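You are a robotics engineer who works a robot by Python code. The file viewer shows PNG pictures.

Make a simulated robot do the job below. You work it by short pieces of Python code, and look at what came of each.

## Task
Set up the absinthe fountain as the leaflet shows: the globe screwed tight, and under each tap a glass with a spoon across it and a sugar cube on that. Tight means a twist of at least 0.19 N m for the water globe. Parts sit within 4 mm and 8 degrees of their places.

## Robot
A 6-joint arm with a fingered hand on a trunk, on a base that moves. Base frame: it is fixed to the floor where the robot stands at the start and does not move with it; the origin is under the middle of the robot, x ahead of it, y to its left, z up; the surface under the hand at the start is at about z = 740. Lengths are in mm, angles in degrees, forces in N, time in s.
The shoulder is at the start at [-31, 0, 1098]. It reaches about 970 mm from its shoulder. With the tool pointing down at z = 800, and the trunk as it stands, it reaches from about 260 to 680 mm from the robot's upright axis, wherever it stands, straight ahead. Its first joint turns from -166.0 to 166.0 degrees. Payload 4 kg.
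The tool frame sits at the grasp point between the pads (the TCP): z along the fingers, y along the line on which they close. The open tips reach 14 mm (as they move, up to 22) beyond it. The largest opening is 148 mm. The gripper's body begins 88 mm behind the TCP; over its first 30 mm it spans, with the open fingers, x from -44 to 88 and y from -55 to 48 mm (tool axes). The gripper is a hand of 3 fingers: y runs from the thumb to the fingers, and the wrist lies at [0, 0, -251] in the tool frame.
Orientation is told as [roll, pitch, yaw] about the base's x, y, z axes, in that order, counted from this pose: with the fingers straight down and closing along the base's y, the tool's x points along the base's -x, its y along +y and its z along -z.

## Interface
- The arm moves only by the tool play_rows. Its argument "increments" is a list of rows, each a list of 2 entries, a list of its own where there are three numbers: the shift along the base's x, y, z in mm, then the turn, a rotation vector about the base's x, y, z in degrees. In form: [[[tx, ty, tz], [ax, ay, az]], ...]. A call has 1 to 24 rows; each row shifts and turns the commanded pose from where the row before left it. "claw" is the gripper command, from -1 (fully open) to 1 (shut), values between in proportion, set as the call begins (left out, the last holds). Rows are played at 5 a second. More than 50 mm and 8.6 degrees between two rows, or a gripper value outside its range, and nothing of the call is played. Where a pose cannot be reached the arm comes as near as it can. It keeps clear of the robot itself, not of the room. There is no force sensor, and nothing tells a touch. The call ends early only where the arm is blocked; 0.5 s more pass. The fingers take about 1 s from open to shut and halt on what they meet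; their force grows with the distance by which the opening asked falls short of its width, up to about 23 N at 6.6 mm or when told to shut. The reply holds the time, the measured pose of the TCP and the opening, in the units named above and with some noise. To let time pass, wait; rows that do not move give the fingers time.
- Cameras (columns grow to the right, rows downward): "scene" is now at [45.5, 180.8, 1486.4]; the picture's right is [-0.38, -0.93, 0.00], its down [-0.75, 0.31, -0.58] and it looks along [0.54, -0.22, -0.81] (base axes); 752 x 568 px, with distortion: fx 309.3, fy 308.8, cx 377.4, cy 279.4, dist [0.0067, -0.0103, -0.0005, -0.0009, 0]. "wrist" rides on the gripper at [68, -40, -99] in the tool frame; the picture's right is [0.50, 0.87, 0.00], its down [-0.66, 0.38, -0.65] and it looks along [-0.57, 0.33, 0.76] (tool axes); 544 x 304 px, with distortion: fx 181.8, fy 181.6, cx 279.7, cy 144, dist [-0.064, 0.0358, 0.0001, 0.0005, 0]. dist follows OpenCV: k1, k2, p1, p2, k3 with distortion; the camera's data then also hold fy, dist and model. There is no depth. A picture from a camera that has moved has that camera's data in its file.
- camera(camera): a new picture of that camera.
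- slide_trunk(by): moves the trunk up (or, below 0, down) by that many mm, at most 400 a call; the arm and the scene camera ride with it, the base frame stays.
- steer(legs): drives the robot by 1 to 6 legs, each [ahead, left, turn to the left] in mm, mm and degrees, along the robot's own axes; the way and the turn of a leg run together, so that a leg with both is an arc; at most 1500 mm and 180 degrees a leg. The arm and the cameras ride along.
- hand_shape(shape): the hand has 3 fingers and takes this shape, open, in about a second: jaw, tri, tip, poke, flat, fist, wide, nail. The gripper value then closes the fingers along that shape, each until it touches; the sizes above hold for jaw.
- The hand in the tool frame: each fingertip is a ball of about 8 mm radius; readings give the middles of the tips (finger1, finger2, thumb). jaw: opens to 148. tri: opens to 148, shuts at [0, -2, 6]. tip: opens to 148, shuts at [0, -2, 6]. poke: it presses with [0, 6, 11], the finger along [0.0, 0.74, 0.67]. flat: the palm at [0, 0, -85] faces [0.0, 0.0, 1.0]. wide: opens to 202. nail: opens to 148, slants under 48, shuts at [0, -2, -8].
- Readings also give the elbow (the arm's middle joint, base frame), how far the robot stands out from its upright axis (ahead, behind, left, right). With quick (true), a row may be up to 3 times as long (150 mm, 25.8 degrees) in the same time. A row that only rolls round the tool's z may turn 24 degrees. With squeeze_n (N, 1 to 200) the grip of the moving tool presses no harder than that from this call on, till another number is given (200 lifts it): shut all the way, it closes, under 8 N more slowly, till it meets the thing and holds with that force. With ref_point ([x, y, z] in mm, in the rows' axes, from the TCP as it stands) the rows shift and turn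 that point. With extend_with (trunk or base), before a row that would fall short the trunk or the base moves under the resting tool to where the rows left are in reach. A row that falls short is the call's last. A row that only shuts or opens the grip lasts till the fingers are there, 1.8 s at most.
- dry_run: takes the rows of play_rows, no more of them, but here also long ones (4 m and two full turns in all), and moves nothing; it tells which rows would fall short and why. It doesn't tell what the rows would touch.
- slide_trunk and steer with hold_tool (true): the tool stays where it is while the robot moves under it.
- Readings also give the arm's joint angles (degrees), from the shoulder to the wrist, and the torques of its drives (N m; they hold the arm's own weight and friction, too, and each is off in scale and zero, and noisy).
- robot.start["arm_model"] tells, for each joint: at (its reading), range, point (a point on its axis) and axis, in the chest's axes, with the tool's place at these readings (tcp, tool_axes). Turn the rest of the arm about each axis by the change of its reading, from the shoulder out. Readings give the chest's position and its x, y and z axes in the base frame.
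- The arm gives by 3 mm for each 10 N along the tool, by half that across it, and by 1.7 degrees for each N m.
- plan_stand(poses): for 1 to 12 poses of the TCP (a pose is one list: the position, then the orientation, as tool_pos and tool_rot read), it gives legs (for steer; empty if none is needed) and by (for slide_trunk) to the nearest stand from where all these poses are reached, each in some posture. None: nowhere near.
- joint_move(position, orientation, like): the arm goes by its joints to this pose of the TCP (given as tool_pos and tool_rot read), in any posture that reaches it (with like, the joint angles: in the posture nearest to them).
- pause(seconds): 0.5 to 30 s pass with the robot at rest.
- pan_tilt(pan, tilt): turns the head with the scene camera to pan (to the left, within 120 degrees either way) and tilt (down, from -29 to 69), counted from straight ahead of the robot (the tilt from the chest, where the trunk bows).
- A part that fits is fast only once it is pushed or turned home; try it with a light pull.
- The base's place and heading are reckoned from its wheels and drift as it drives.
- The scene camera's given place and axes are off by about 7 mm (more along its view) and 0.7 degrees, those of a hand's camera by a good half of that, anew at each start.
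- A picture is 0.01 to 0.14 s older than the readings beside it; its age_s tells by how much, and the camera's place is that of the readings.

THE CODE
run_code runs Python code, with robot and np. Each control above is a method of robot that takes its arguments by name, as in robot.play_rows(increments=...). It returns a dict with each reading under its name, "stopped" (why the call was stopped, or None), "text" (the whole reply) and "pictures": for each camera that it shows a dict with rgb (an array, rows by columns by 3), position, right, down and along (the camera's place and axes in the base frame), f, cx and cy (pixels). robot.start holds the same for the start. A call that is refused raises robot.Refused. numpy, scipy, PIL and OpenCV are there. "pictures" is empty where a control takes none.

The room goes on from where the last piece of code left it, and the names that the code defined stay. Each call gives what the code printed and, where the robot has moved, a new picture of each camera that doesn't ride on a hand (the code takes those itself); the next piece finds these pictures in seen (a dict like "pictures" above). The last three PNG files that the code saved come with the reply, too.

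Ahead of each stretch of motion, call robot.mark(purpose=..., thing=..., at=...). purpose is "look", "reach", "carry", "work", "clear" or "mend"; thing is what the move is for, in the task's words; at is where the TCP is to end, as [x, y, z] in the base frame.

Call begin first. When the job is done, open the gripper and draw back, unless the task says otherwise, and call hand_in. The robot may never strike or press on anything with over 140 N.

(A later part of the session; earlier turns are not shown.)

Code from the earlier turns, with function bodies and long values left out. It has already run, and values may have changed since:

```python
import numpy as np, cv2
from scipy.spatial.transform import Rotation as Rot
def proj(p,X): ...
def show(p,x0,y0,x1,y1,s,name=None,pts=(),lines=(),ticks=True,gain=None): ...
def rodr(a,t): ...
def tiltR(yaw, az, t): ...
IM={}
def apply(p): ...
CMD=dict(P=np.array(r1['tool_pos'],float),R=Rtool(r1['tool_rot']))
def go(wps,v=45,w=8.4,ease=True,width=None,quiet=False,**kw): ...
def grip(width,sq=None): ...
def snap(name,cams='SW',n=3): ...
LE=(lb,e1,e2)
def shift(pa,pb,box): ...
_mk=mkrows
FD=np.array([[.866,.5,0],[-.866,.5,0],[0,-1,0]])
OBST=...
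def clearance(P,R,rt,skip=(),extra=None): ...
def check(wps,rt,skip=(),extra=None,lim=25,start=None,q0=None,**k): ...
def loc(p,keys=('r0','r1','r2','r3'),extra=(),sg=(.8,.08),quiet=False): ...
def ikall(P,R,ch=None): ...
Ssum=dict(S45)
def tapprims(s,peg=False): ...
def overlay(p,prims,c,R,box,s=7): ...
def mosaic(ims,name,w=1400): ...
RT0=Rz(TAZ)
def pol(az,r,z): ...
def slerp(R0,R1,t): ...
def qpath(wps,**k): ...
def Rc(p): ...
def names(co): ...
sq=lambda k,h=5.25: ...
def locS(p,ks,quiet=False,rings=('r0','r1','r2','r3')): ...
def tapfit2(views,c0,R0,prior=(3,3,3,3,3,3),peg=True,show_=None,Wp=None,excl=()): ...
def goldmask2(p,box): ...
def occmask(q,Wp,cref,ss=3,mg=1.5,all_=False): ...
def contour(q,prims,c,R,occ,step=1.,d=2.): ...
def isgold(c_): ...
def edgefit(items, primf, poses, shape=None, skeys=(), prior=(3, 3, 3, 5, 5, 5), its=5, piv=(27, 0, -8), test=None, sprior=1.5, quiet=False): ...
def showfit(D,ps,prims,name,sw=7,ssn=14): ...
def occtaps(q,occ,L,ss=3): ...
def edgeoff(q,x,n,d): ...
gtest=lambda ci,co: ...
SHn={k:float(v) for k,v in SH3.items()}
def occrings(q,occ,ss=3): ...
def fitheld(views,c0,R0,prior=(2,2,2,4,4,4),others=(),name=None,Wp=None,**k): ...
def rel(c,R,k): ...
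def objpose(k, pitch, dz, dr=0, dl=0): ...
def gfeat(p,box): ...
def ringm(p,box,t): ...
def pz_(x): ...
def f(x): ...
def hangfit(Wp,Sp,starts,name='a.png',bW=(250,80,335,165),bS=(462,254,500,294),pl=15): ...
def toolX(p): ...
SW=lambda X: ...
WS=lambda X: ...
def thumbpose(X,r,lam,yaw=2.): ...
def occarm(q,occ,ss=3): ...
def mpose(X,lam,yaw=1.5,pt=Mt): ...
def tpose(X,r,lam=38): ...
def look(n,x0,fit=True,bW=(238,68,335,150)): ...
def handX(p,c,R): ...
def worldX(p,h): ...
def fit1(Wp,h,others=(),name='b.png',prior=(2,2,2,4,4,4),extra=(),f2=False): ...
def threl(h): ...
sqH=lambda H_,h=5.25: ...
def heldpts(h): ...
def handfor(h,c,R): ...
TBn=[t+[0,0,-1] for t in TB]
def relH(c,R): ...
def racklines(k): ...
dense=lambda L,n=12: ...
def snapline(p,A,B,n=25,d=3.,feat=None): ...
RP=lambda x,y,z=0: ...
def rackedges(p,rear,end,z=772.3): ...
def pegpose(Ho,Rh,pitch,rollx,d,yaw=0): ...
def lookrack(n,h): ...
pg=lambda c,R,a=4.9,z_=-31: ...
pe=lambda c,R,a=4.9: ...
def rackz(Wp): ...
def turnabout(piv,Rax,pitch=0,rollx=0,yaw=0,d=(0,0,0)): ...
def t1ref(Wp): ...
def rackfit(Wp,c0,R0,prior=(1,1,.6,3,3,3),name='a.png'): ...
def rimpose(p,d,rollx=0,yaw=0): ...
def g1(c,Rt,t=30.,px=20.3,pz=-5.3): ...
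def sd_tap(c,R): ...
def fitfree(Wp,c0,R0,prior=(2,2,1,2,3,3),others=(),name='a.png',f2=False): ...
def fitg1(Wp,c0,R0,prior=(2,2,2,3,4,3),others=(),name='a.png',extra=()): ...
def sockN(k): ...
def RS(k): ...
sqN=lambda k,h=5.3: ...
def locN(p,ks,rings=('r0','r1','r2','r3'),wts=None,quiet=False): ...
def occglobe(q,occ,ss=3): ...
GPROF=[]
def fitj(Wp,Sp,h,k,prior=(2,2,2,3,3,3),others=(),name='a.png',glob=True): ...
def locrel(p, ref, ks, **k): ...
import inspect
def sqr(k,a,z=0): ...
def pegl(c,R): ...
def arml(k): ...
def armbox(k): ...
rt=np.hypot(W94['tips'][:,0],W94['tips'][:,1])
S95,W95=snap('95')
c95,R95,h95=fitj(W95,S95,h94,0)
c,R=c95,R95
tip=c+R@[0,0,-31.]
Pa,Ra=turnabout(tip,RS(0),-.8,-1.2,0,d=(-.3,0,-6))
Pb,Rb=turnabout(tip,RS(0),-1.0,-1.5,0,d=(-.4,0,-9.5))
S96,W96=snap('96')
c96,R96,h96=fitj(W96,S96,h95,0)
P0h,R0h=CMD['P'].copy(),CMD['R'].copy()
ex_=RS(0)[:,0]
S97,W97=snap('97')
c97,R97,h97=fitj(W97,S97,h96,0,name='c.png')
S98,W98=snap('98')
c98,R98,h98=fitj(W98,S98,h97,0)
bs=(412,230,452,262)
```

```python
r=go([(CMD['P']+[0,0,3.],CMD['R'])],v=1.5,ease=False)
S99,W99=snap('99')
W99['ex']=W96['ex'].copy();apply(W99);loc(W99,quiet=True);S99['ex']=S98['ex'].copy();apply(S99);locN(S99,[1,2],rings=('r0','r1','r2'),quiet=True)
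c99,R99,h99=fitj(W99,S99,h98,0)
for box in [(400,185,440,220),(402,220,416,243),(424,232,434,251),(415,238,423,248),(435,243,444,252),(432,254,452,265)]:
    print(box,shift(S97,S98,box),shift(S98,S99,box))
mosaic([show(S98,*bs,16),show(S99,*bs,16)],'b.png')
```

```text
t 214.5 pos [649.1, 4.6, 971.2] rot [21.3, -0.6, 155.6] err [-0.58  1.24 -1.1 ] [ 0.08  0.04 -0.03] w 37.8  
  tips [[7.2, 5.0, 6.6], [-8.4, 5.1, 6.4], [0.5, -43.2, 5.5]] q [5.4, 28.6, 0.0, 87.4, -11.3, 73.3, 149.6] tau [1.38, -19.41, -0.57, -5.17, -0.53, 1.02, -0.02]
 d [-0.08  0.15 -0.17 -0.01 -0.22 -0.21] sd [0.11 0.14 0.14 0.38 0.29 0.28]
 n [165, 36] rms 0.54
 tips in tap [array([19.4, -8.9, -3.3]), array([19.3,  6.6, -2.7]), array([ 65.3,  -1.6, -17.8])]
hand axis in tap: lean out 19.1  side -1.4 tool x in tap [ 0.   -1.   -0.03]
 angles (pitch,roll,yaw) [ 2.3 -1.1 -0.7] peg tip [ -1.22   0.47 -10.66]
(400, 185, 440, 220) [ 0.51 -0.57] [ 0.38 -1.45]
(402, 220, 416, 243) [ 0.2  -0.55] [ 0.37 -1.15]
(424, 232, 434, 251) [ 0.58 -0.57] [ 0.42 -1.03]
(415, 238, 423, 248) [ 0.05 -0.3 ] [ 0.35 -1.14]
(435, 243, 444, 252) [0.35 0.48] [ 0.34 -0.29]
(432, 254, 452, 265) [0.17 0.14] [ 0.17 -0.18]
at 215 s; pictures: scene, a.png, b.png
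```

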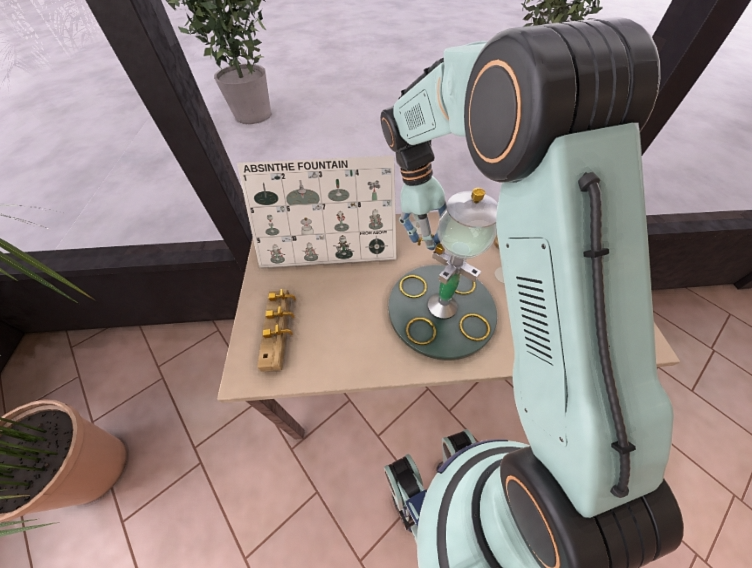

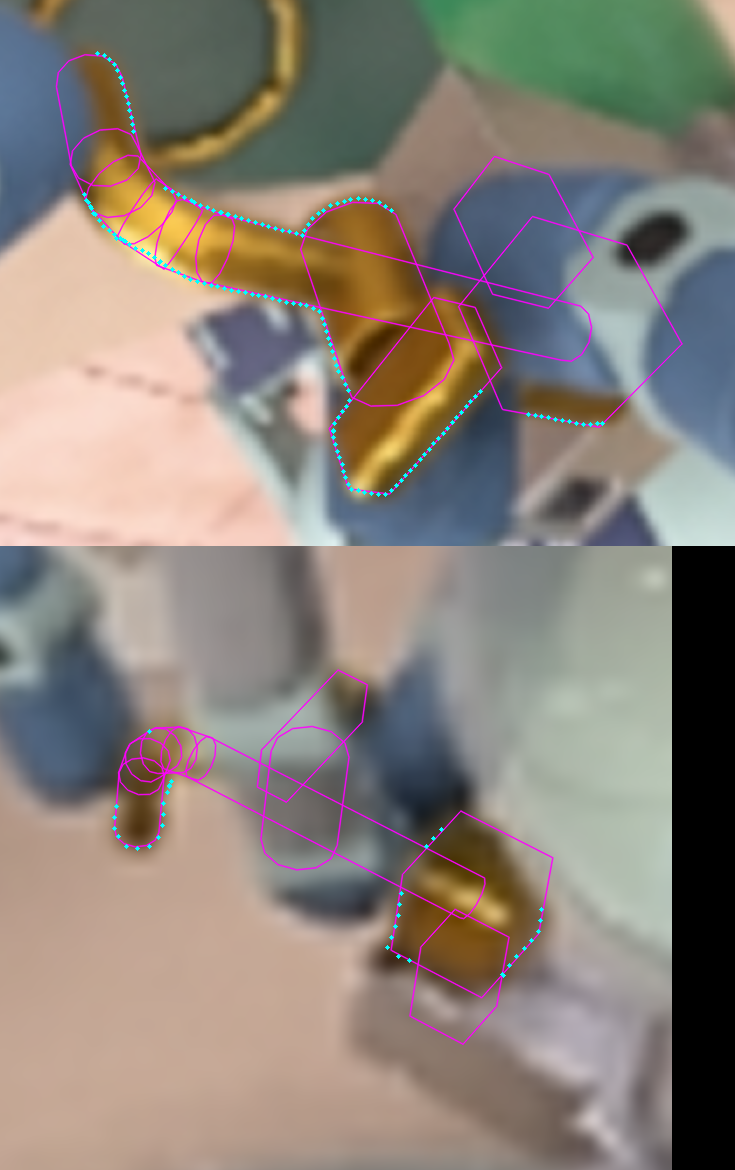

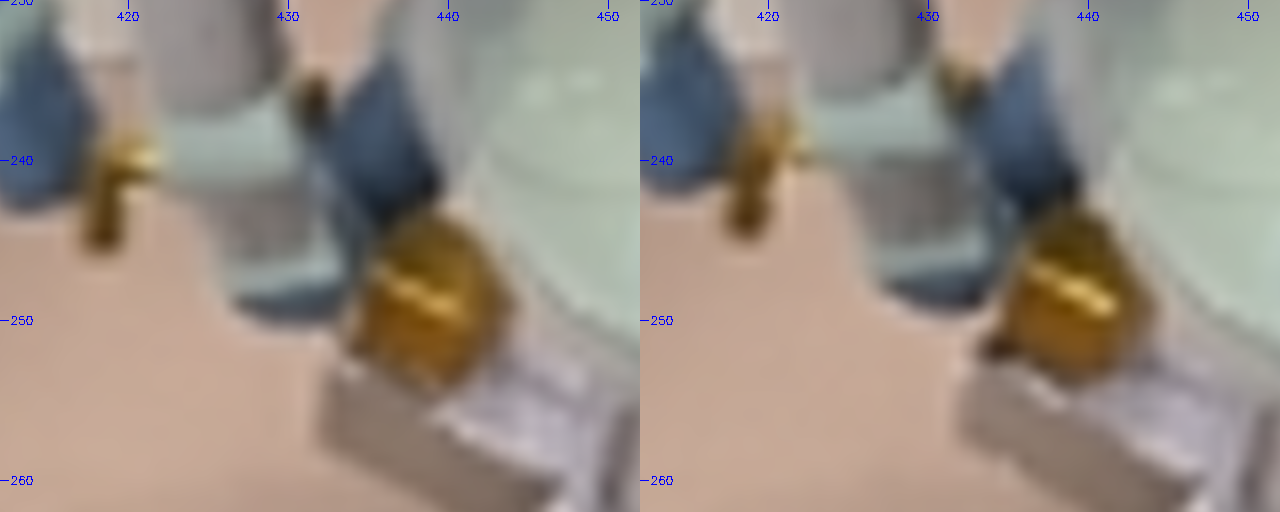

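```python
Pd=CMD['P']+[0,0,-4.2]+RS(0)[:,0]*.5
print(clearance(Pd,CMD['R'],48.5))
r=go([(Pd,CMD['R'])],v=2.5,ease=False)
robot.mark(purpose='clear',thing='tap 1',at=np.round(Pd-CMD['R'][:,2]*60).tolist())
r=grip(81)
S100,W100=snap('100')
W100['ex']=W96['ex'].copy();apply(W100);loc(W100);S100['ex']=S98['ex'].copy();apply(S100);locN(S100,[1,2],rings=('r0','r1','r2'))
c100,R100,h100=fitj(W100,S100,h98,0)
mosaic([show(S100,*bs,16),show(W100,250,95,330,165,8)],'b.png')
print(TBn,RT0)
```

```text
{'table': (np.float64(197.11530576323918), np.str_('f3tip')), 'base': (np.float64(173.11530576323918), np.str_('f3tip')), 'stem': (np.float64(51.26327632833552), np.str_('f1tip')), 'globe': (np.float64(3.466551810155641), np.str_('palm')), 'cross': (np.float64(27.757596098777572), np.str_('f1tip')), 'leaflet': (np.float64(161.62111099898837), np.str_('cam')), 'holder': (np.float64(342.7902433426371), np.str_('f1tip')), 'glassA': (np.float64(220.28039884995422), np.str_('cam')), 'glassB': (np.float64(216.36198544785853), np.str_('f1tip')), 'glassC': (np.float64(315.73235016610096), np.str_('f1tip')), 'glassD': (np.float64(437.3328621901701), np.str_('f1tip')), 'lid': (np.float64(20.893739904633975), np.str_('palm')), 'tap1': (np.float64(374.9736562406944), np.str_('f3tip')), 'tap2': (np.float64(361.00594188211767), np.str_('f3tip')), 'tap3': (np.float64(352.07255808180514), np.str_('f3mid')), 'rack': (np.float64(366.3592824620127), np.str_('f3mid'))}
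t 215.4 pos [649.6, 4.7, 968.5] rot [21.4, -0.6, 155.6] err [-0.28  0.84  0.4 ] [-0.01  0.08 -0.03] w 38.2  
  tips [[7.2, 5.0, 6.6], [-8.4, 5.1, 6.4], [-0.3, -44.4, 5.0]] q [5.3, 29.1, 0.0, 87.2, -11.4, 73.2, 149.7] tau [0.41, -18.27, -0.17, -5.99, -0.32, 0.59, 0.03]
t 217.0 pos [649.5, 4.5, 968.6] rot [21.4, -0.7, 155.6] err [-0.38  0.64  0.5 ] [ 0.03  0.18 -0.03] w 81.0  
  tips [[42.2, 24.1, 5.8], [-41.4, 23.9, 6.4], [-0.1, -48.4, 5.7]] q [5.3, 29.1, 0.0, 87.2, -11.4, 73.2, 149.7] tau [0.92, -18.77, -0.4, -6.26, -0.24, 0.37, -0.05]
loc W100 3 [ 1.59 -0.07 -0.03  0.01  0.06  0.  ] res 0.25
loc S100 5 [-0.01  0.34  0.21  0.    0.   -0.01] res 0.13
   res [(1, [0.03, -0.13]), (2, [-0.01, 0.04])]
 d [-0.01  0.01 -0.02  0.02  0.03  0.02] sd [0.09 0.08 0.1  0.31 0.17 0.13]
 n [244, 50] rms 0.46
 tips in tap [array([  0.4, -43.1,   2.4]), array([ 0.8, 40.4,  2.8]), array([ 69.8,  -0.9, -18.7])]
hand axis in tap: lean out 17.4  side -0.8 tool x in tap [-0.01 -1.   -0.01]
 angles (pitch,roll,yaw) [ 4.1 -0.3 -0.2] peg tip [ -1.29   0.43 -12.5 ]
[array([366.42, 339.58, 788.44]), array([418.9 , 357.35, 788.44]), array([470.62, 374.85, 788.44]), array([522.9 , 392.55, 788.44])] [[ 0.32  0.95  0.  ]
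 [-0.95  0.32 -0.  ]
 [-0.    0.    1.  ]]
at 217 s; pictures: scene, a.png, b.png
```

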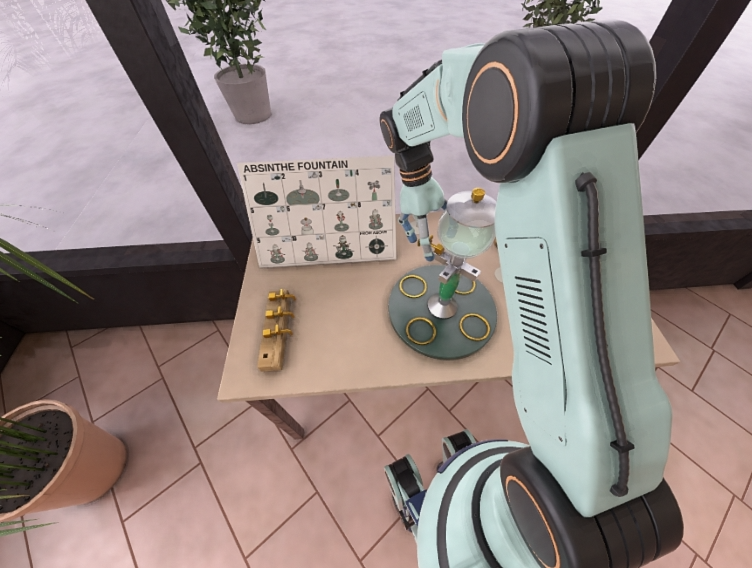

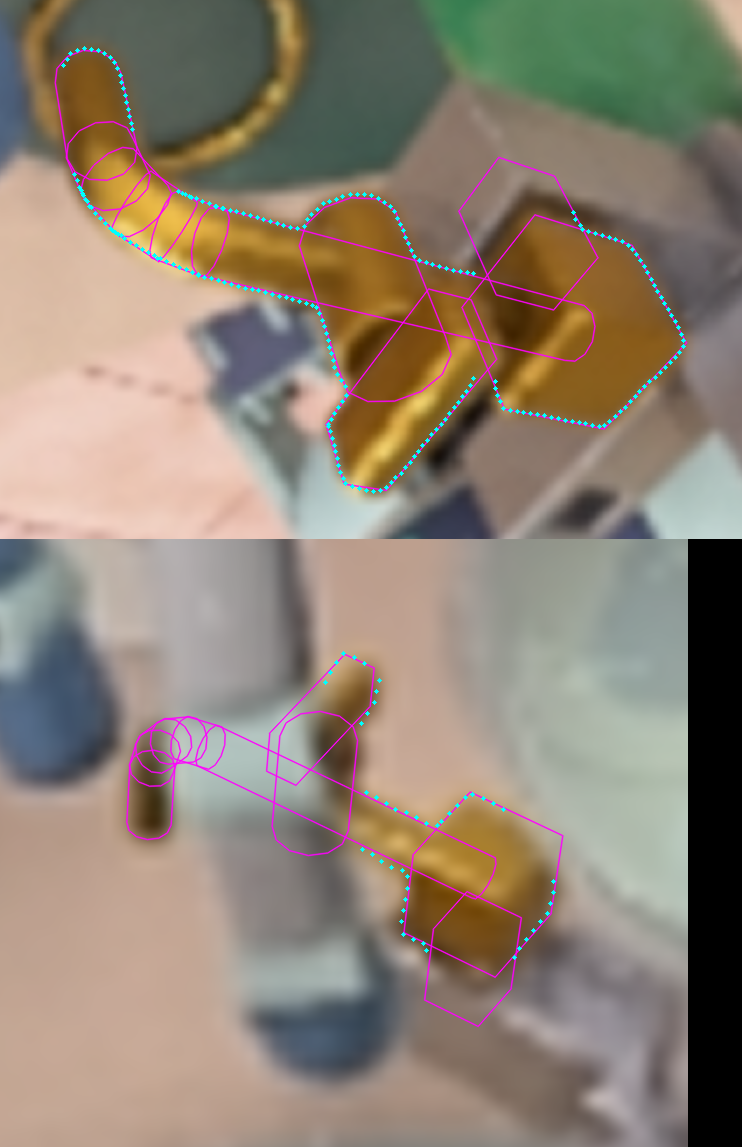

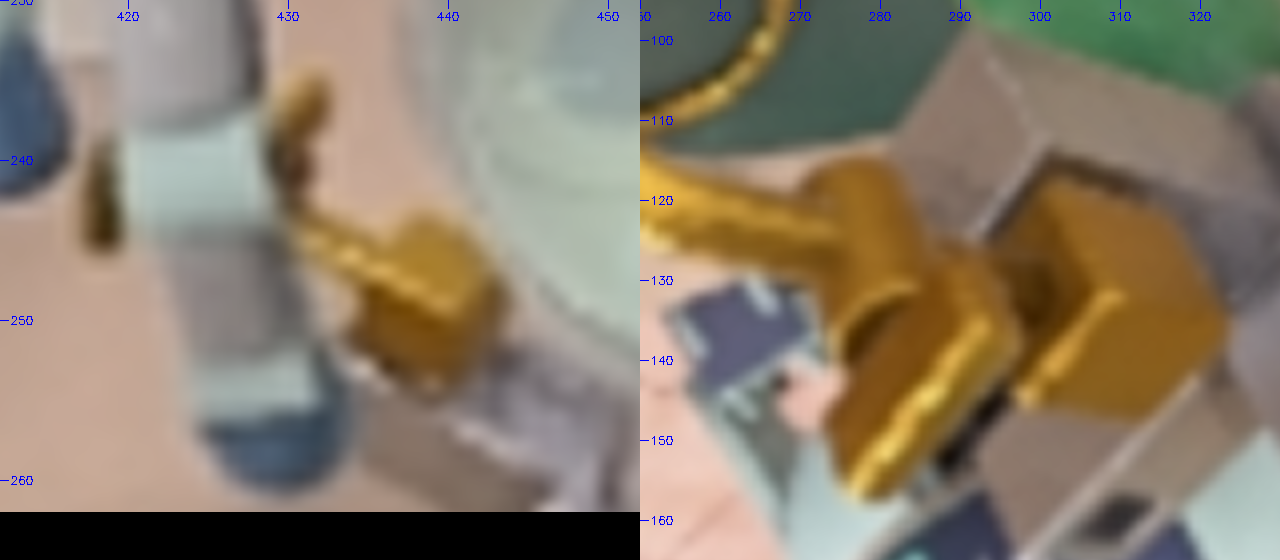

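```python
W100b=snap('100b','W',12);W100b['nom']=W100['nom'];W100b['ex']=W100['ex'].copy();apply(W100b)
def boxl(c,R,lo,hi):
    B=np.array([[x,y,z] for x in(lo[0],hi[0]) for y in(lo[1],hi[1]) for z in(lo[2],hi[2])]);X=c+B@R.T
    return [X[[i,j]] for i in range(8) for j in range(i) if (B[i]!=B[j]).sum()==1]
bb=(280,92,330,152)
mosaic([show(W100b,*bb,13,gain=(20,210)),show(W100b,*bb,13,gain=(20,210),lines=armbox(0)+boxl(c100,R100,(-8,-8,-16),(8,8,0)))],'a.png')
J=np.stack([proj(W100b,sockN(0)+RS(0)[:,i])-proj(W100b,sockN(0)) for i in range(3)],1);print(J,SHn)
bs=(428,238,452,262)
mosaic([show(S100,*bs,26),show(S100,*bs,26,lines=armbox(0)+boxl(c100,R100,(-8,-8,-16),(8,8,0)))],'b.png')
```

```text
[[-0.89 -0.68  0.47]
 [-0.2   0.85  0.84]] {'bw': 7.532818400694151, 'bh': 15.919003046517096, 'pz': -6.603212140589555, 'pr': 3.2980036733540397, 'vx': 28.35516578497029, 'vr': 5.468528205504751, 'v0': -13.176033173786625, 'v1': 5.0, 'hw': 9.6748969769828, 'ht': 2.4438173037665933, 'h0': 4.928725649961732, 'h1': 12.437177988532591, 'sx': 55.56779307056321, 'br': 9.292451742816194, 'sz': -28.02674247948052, 'pw': 4.5, 'pl': 15.0}
at 217 s; pictures: a.png, b.png
```

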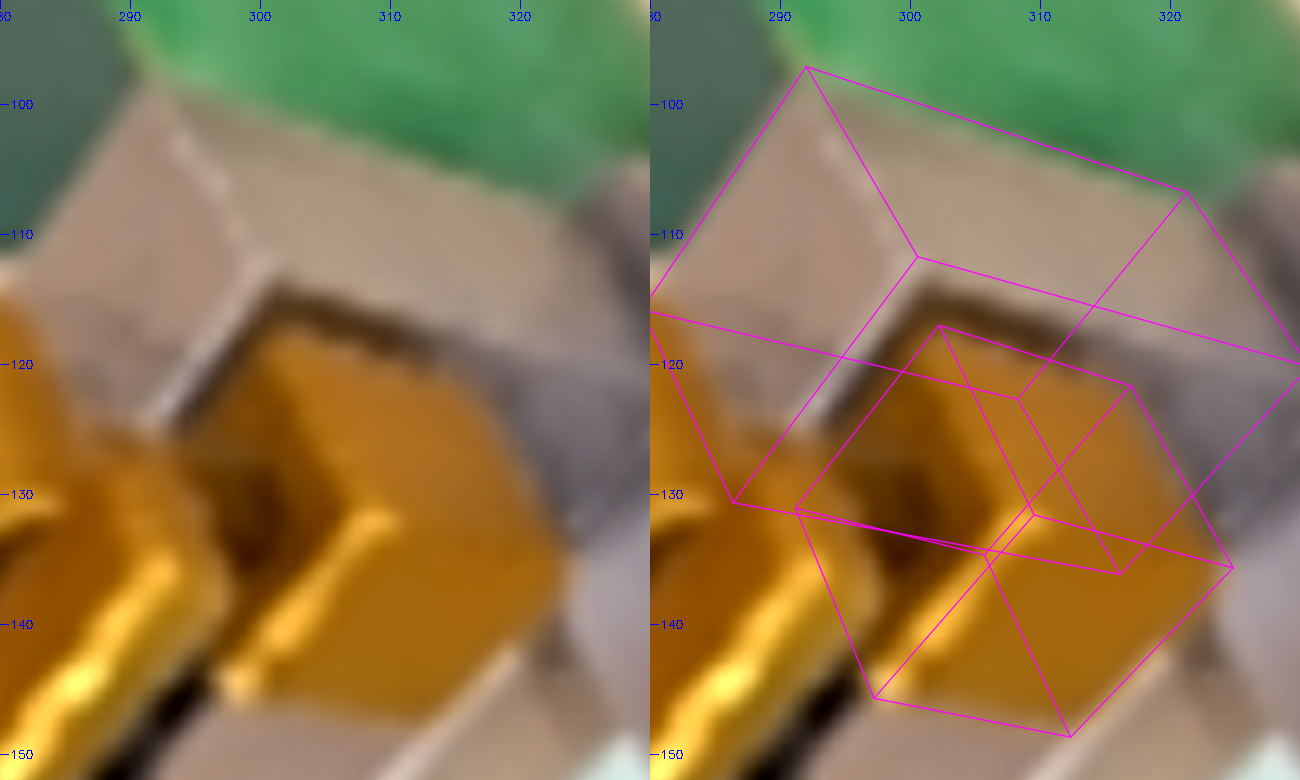

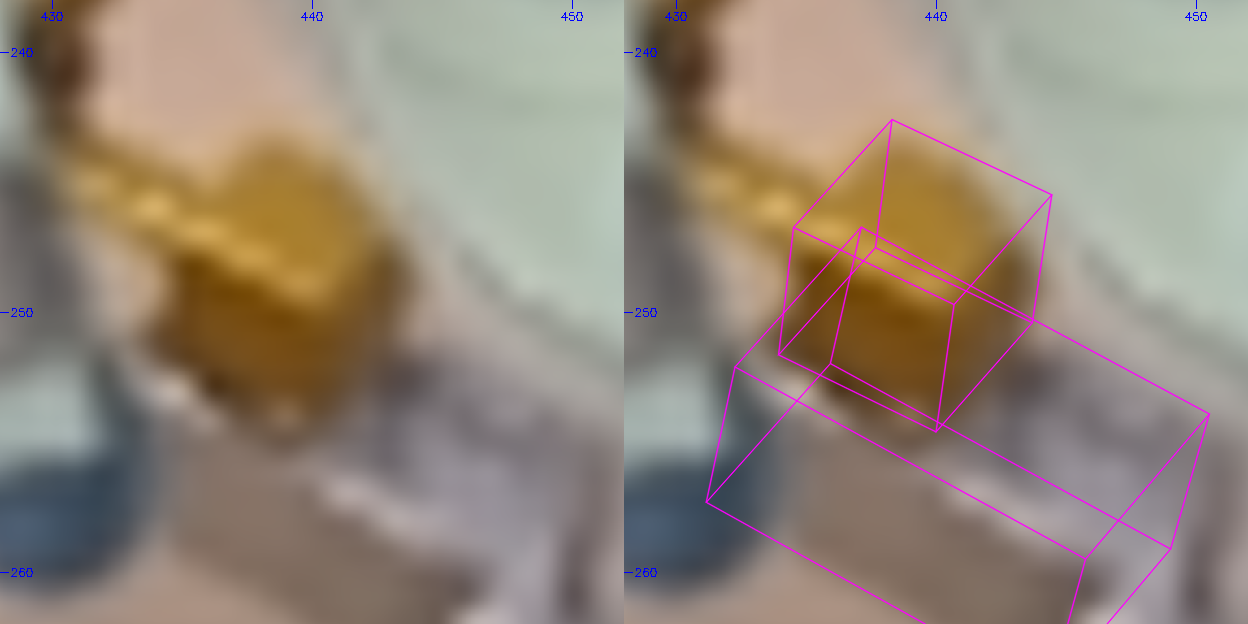

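```python
OBST['T0']=sd_tap(c100,R100)
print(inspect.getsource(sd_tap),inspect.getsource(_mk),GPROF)
def presspose(cb,Rk,lean,zc,fi=0,r=48.5,x=-1.,side=0):
    R=Rk@rodr(np.array([1.,0,0]),np.radians(side))@tiltR(90,0,lean)
    return cb+Rk@[x,0,zc]-R@(FD[fi]*r+[0,0,5.8]),R
print(FD, Rot.from_matrix((RS(0)@tiltR(90,0,21.4)).T@CMD['R']).as_rotvec()*57.3)
for fi in (0,1):
  for lean in (24,28,32):
    P,R_=presspose(c100,RS(0),lean,7,fi)
    cl_=clearance(P,R_,48.5,skip=('T0',));print(fi,lean,P.round(),{k:(round(float(v[0]),1),str(v[1])) for k,v in cl_.items() if v[0]<30},ikall(P,R_))
```

```text
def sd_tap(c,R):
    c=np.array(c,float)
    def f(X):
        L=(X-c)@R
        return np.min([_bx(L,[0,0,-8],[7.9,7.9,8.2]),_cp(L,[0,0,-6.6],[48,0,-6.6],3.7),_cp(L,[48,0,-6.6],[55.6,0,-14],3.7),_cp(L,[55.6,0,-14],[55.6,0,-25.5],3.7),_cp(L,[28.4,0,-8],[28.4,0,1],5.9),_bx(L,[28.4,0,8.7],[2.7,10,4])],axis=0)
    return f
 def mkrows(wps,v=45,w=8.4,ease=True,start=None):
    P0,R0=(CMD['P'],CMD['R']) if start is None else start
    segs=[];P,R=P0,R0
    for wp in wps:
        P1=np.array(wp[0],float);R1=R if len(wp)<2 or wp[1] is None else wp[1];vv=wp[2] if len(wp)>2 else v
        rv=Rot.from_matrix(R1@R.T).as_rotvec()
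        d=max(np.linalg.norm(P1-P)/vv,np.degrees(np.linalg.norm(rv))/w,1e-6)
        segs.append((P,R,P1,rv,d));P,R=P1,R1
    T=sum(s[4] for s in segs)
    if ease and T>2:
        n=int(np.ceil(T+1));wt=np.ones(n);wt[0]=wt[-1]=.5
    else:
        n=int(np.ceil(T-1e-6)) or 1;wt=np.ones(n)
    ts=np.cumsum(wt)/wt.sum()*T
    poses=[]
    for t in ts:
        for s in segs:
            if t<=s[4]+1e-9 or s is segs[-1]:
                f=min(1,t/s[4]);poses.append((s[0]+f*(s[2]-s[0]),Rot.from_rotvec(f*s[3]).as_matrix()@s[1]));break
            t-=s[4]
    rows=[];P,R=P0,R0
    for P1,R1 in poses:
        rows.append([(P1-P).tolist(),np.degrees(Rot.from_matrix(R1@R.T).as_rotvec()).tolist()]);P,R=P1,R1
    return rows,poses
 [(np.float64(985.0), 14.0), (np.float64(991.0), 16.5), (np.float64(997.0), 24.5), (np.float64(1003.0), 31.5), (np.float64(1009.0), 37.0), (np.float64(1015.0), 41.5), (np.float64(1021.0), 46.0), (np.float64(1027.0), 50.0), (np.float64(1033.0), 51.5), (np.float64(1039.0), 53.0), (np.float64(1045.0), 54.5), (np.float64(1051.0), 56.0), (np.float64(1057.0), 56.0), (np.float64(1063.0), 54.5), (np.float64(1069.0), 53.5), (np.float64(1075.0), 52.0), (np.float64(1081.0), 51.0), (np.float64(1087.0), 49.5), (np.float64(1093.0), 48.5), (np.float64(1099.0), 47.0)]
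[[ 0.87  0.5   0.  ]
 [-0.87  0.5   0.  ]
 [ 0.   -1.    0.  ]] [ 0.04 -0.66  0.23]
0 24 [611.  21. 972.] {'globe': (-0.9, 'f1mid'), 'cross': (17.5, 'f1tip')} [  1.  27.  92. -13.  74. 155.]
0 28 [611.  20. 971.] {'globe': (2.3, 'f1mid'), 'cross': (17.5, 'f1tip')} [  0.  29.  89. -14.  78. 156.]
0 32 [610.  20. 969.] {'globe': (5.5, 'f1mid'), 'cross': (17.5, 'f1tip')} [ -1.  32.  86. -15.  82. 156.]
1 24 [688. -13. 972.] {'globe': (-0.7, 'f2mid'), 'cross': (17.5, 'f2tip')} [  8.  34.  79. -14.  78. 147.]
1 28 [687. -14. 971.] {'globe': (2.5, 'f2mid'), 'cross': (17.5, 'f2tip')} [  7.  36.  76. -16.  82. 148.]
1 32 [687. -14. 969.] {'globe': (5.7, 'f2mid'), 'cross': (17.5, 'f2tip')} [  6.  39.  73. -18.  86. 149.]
at 217 s; pictures: none, as the robot has not moved
```

```python
ey=RS(0)[:,1]
Ph,Rh=presspose(c100,RS(0),33,14,0,x=-.5)
P1,R1=presspose(c100,RS(0),26,13,0,x=4);P1=P1-ey*26
wps=[(P1,R1),(Ph,Rh)]
check(wps,48.5,lim=20,v=14,w=4)
Pp,Rp=presspose(c100,RS(0),33,4,0,x=-.5)
check([(Pp,Rp)],48.5,lim=20,start=(Ph,Rh),skip=('T0',))
```

```text
rows 5 ikerr 0.0 armclear 114 qmin [ -1.  30.  85. -16.  76. 151.] qmax [  4.  32.  86. -13.  84. 156.] maxstep 2.9
   {'globe': (3.9, 'f1mid', [611.0, 20.0, 976.0]), 'T0': (5.4, 'f3tip', [642.0, 10.0, 974.0])}
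rows 1 ikerr 0.0 armclear 125 qmin [ -1.  33.  85. -16.  83. 157.] qmax [ -1.  33.  85. -16.  83. 157.] maxstep 0
   {'globe': (8.2, 'f1mid', [611.0, 20.0, 966.0]), 'cross': (14.5, 'f1tip', [611.0, 20.0, 966.0])}
at 217 s; pictures: none, as the robot has not moved
```

```python
Ph,Rh=presspose(c100,RS(0),34,13,0,x=0)
P1,R1=presspose(c100,RS(0),27,13,0,x=4);P1=P1-ey*26
Pp,Rp=presspose(c100,RS(0),34,4,0,x=0)
robot.mark(purpose='work',thing='tap 1',at=np.round(Pp).tolist())
r=go([(P1,R1),(Ph,Rh)],v=14,w=4)
S101,W101=snap('101')
W101['ex']=W100['ex'].copy();apply(W101);loc(W101);S101['ex']=S100['ex'].copy();apply(S101);locN(S101,[1,2],rings=('r0','r1','r2'))
tp_,R_=toolX(W101);print('f1 in tap',(tp_+R_@W101['tips'][0]-c100)@RS(0))
u=proj(W101,c100);bb=(int(u[0]-60),int(u[1]-50),int(u[0]+40),int(u[1]+30))
mosaic([overlay(W101,tapprims(SHn),c100,R100,bb,8),overlay(S101,tapprims(SHn),c100,R100,(400,215,460,270),10)],'a.png')
```

```text
t 218.3 pos [610.6, 19.0, 975.3] rot [34.1, 0.1, 156.1] err [-0.18 -1.66  1.1 ] [-0.09 -0.08 -0.01] w 80.8  
  tips [[42.2, 24.1, 5.8], [-42.2, 23.9, 5.4], [-0.1, -48.4, 5.7]] q [-1.2, 32.7, 0.0, 83.9, -16.1, 85.2, 156.6] tau [0.88, -18.92, 0.04, -5.95, -0.22, 0.58, -0.08]
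loc W101 1 [ 0.77 -0.05  0.13 -0.    0.03  0.01] res 0.1
loc S101 5 [ 0.15  0.24 -0.32  0.01  0.    0.01] res 0.94
   res [(1, [0.12, -0.16]), (2, [-0.94, 0.08])]
f1 in tap [ 0.72 -2.34 14.77]
at 218 s; pictures: scene, a.png
```

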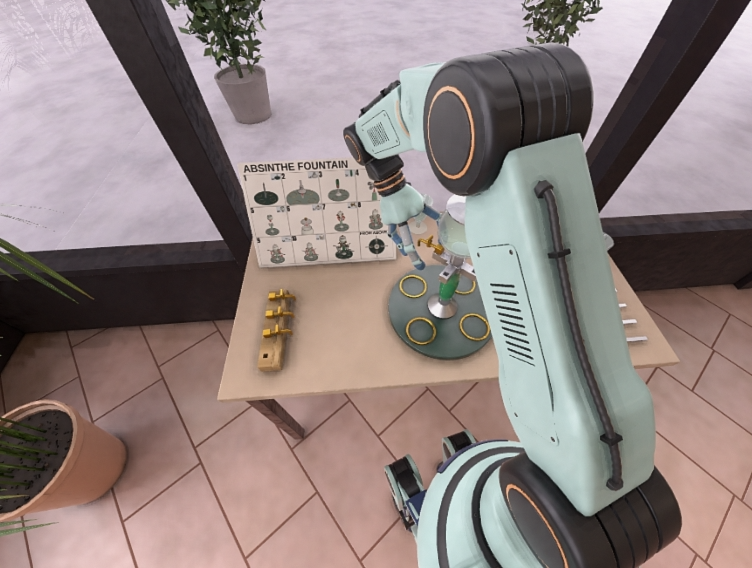

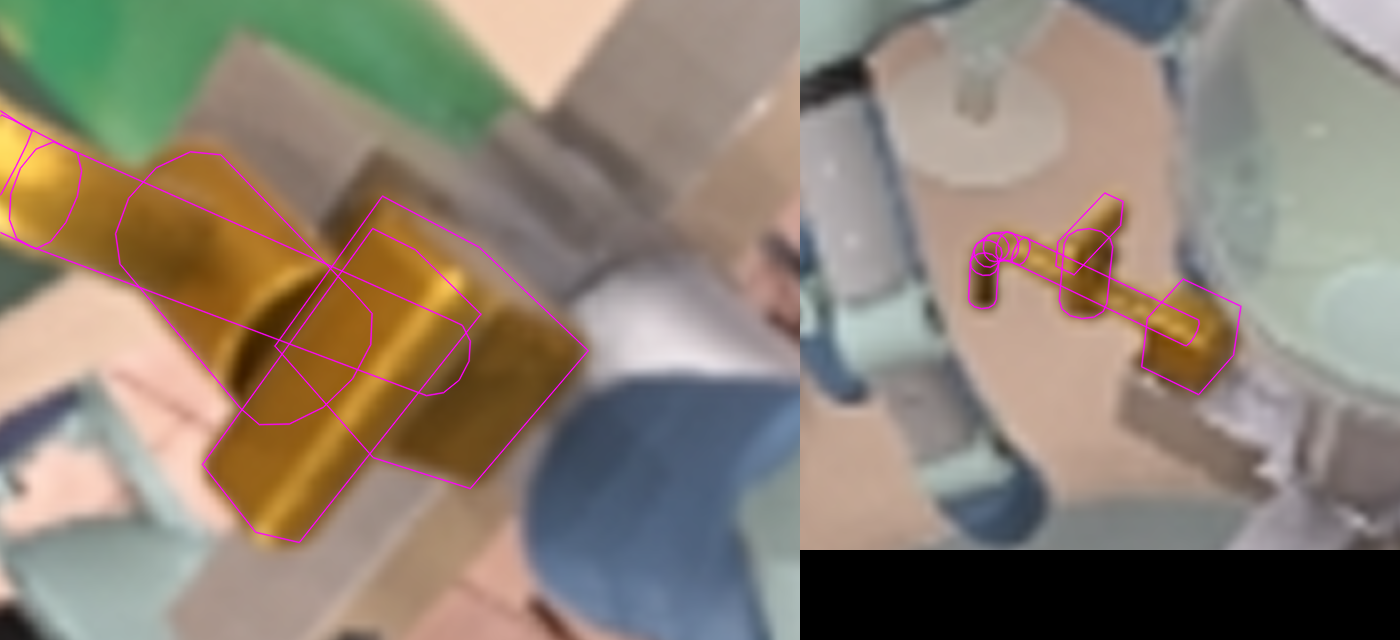

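```python
Pp=CMD['P']+ey*1.5+[0,0,-10.5]-RS(0)[:,0]*.5
r=go([(Pp,CMD['R'])],v=2.7,ease=False)
S102,W102=snap('102')
for box in [(415,236,423,248),(424,232,434,248),(434,243,444,254),(430,255,446,266),(395,275,430,298),(446,262,480,282)]:
    print(box,shift(S101,S102,box))
bs=(410,228,456,266)
mosaic([show(S101,*bs,15),show(S102,*bs,15),show(W101,*bb,7),show(W102,*bb,7)],'a.png')
```

```text
t 219.5 pos [608.1, 21.2, 966.8] rot [34.0, 0.3, 156.2] err [-1.08  0.34  3.1 ] [-0.08 -0.31  0.09] w 81.5  
  tips [[43.1, 26.0, 6.1], [-42.2, 23.9, 5.4], [0.0, -47.4, 6.0]] q [-1.5, 33.3, 0.0, 84.5, -16.3, 84.1, 157.4] tau [0.11, -17.56, -0.06, -4.87, 0.03, 0.17, -0.12]
(415, 236, 423, 248) [-0.02 -0.36]
(424, 232, 434, 248) [0.45 0.34]
(434, 243, 444, 254) [-0.16  0.67]
(430, 255, 446, 266) [-0.18 -0.02]
(395, 275, 430, 298) [ 0.05 -0.02]
(446, 262, 480, 282) [-0.2  -0.12]
at 219 s; pictures: scene, a.png
```

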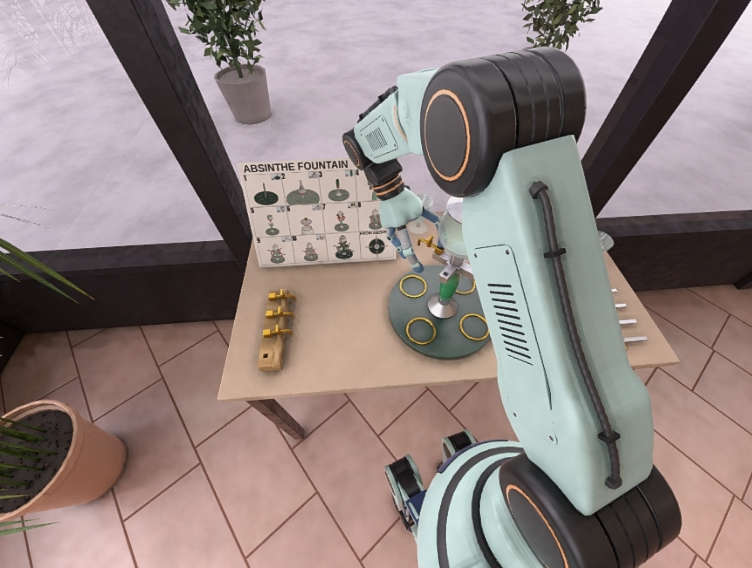

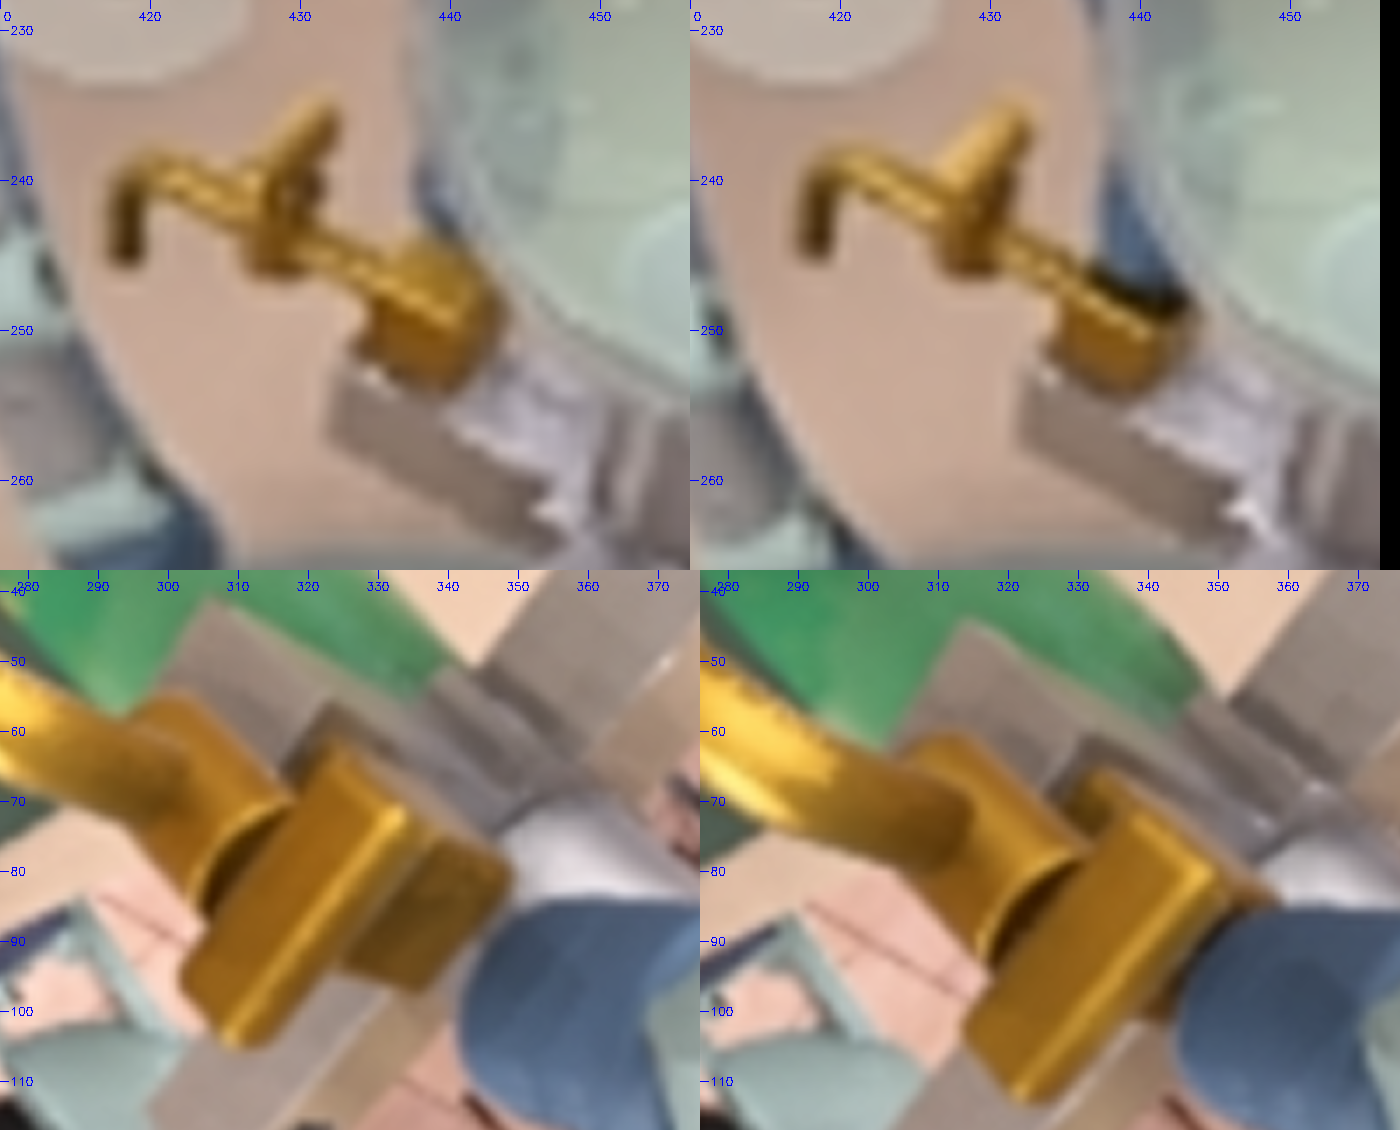

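```python
S102['ex']=S100['ex'].copy();apply(S102);locN(S102,[1],rings=('r0','r1'))
S101['ex']=S100['ex'].copy();apply(S101);locN(S101,[1],rings=('r0','r1'))
W102['ex']=W101['ex'].copy();apply(W102)
ims=[]
for Wp,Sp in ((W101,S101),(W102,S102)):
    c0,R0=c100,R100
    for i in range(2):
        ps,s=edgefit([(Wp,0,occmask(Wp,Wp,c0,mg=2))],lambda s:tapprims(s),[(c0,R0)],SHn,prior=(2,2,2,3,3,3),test=lambda ci,co:(ci>45)&(ci-co>30),piv=(20,0,-8),quiet=i==0);c0,R0=ps[0]
    print(Wp['name'],Rot.from_matrix(RS(0).T@R0).as_euler('yxz',degrees=True).round(1),((c0+R0@[0,0,-31]-sockN(0))@RS(0)).round(2))
    ims.append(show(Wp,290,35,370,115,8,lines=armbox(0)+boxl(c0,R0,(-7.5,-7.5,-16),(7.5,7.5,0)),gain=(20,210)))
    c0,R0=c100,R100
    ps,s=edgefit([(Sp,0,occglobe(Sp,occmask(Sp,Wp,c0,mg=.5)))],lambda s:tapprims(s),[(c0,R0)],SHn,prior=(1,.3,2,.5,3,.5),test=lambda ci,co:(ci>45)&(ci-co>30),piv=(0,0,-20));c0,R0=ps[0]
    print(Sp['name'],Rot.from_matrix(RS(0).T@R0).as_euler('yxz',degrees=True).round(1),((c0+R0@[0,0,-31]-sockN(0))@RS(0)).round(2))
mosaic(ims+[show(W101,290,35,370,115,8,gain=(20,210)),show(W102,290,35,370,115,8,gain=(20,210))],'a.png')
```

```text
loc S102 3 [ 0.24  0.43  0.06  0.   -0.    0.03] res 0.11
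   res [(1, [-0.04, -0.08])]
loc S101 3 [-0.01  0.37  0.2   0.    0.01  0.01] res 0.1
   res [(1, [0.01, -0.06])]
 d [ 0.05 -0.05  0.03 -0.14 -0.06  0.08] sd [0.13 0.05 0.13 0.17 0.2  0.1 ]
 n [302] rms 0.62
W101 [ 3.3 -0.7 -0.4] [  1.09  -0.28 -11.4 ]
 d [-0.05 -0.02 -0.74  0.18 -0.48 -0.02] sd [0.22 0.29 0.42 0.49 0.33 0.31]
 n [134] rms 0.54
S101 [ 3.6 -0.1 -0.2] [ -1.31   0.45 -13.24]
 d [ 0.01  0.01 -0.05 -0.04 -0.22 -0.05] sd [0.15 0.05 0.12 0.15 0.24 0.08]
 n [301] rms 0.59
W102 [-0.2 -0.5 -1.4] [  1.7    0.38 -14.44]
 d [-0.24 -0.01 -1.17  0.01 -2.49 -0.28] sd [0.23 0.29 0.43 0.46 0.35 0.34]
 n [125] rms 0.59
S102 [ 1.6 -0.3 -0.5] [ -1.13   0.42 -13.68]
at 219 s; pictures: a.png
```

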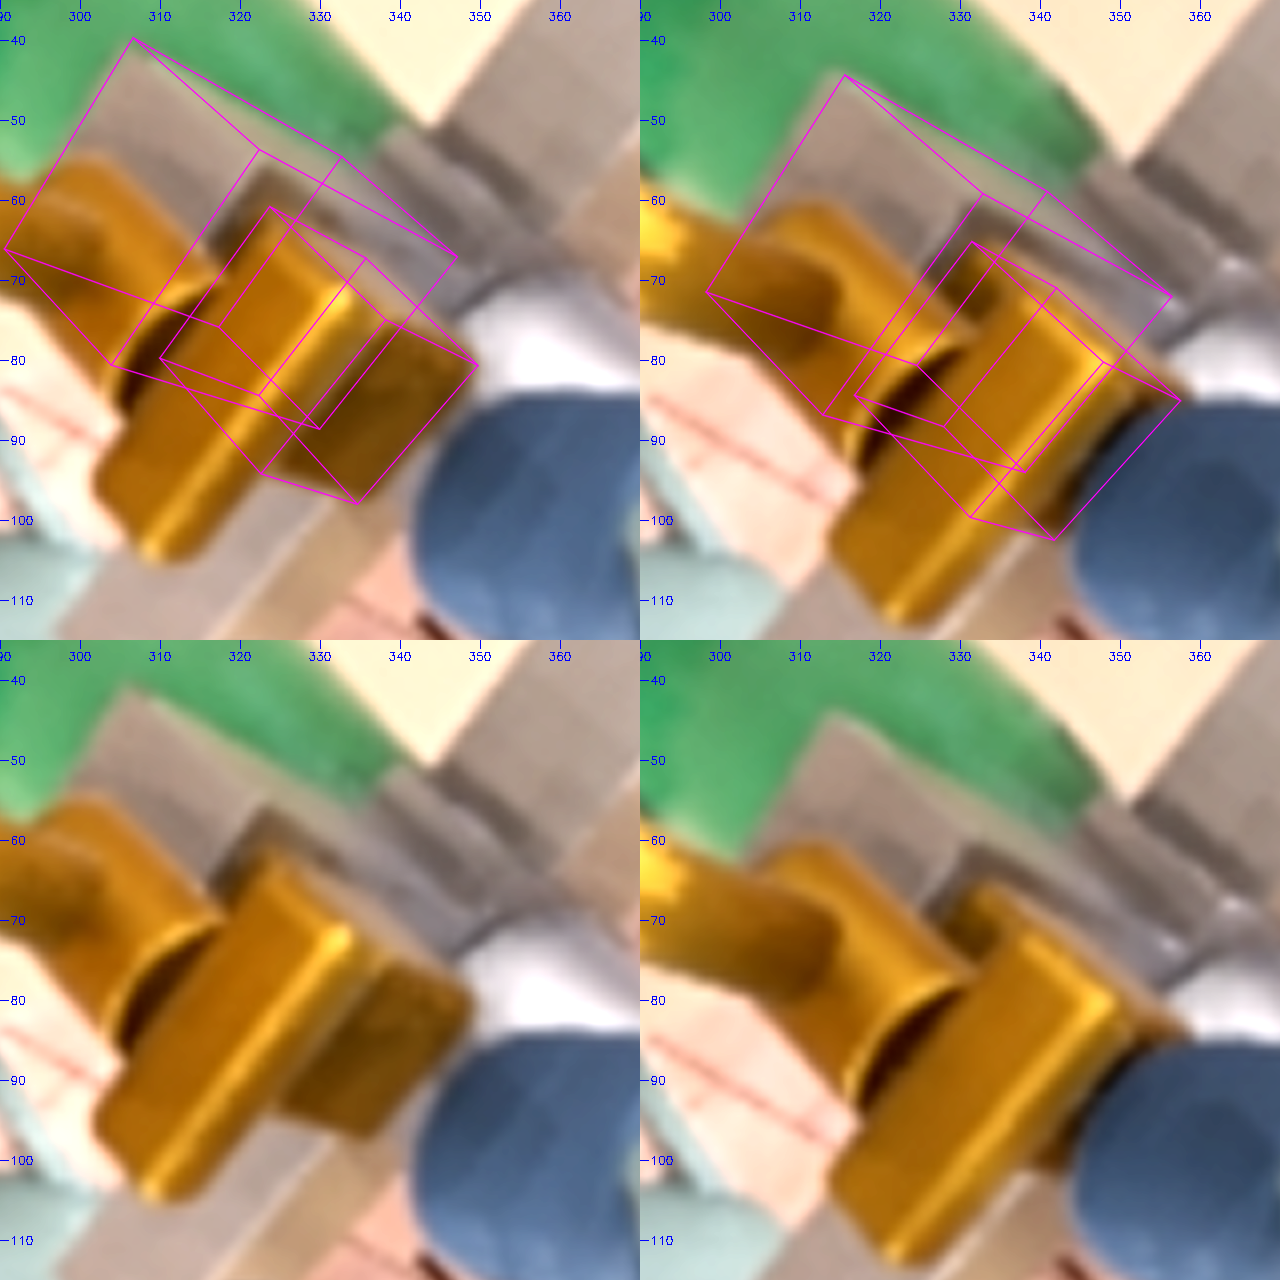

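```python
Pp=CMD['P']+ey*.8+[0,0,-4.5]+RS(0)[:,0]*1.5
r=go([(Pp,CMD['R'])],v=2.3,ease=False)
S103,W103=snap('103')
for box in [(415,236,423,248),(424,232,434,248),(434,249,444,255),(430,255,446,266),(395,275,430,298),(446,262,480,282)]:
    print(box,shift(S102,S103,box))
print('wrist: arm',shift(W102,W103,(303,40,335,58)),'handle',shift(W102,W103,(312,70,352,114)))
mosaic([show(S102,*bs,15),show(S103,*bs,15),show(W102,*bb,7),show(W103,*bb,7)],'a.png')
```

```text
t 220.6 pos [610.5, 21.9, 964.3] rot [34.5, 1.0, 156.1] err [ 1.42 -0.66  5.1 ] [-0.82 -0.75 -0.02] w 82.3  
  tips [[43.1, 27.6, 5.7], [-42.2, 23.9, 5.4], [0.0, -47.4, 6.0]] q [-1.9, 33.9, 0.0, 84.0, -16.8, 84.3, 158.2] tau [0.42, -14.08, -0.38, -3.5, 0.7, -0.79, -0.34]
(415, 236, 423, 248) [ 0.1  -0.08]
(424, 232, 434, 248) [-0.12 -0.23]
(434, 249, 444, 255) [ 0.1  -0.39]
(430, 255, 446, 266) [ 0.03 -0.07]
(395, 275, 430, 298) [-0.   -0.07]
(446, 262, 480, 282) [-0.63 -0.1 ]
wrist: arm [3.55 1.21] handle [5.17 0.76]
at 221 s; pictures: scene, a.png
```

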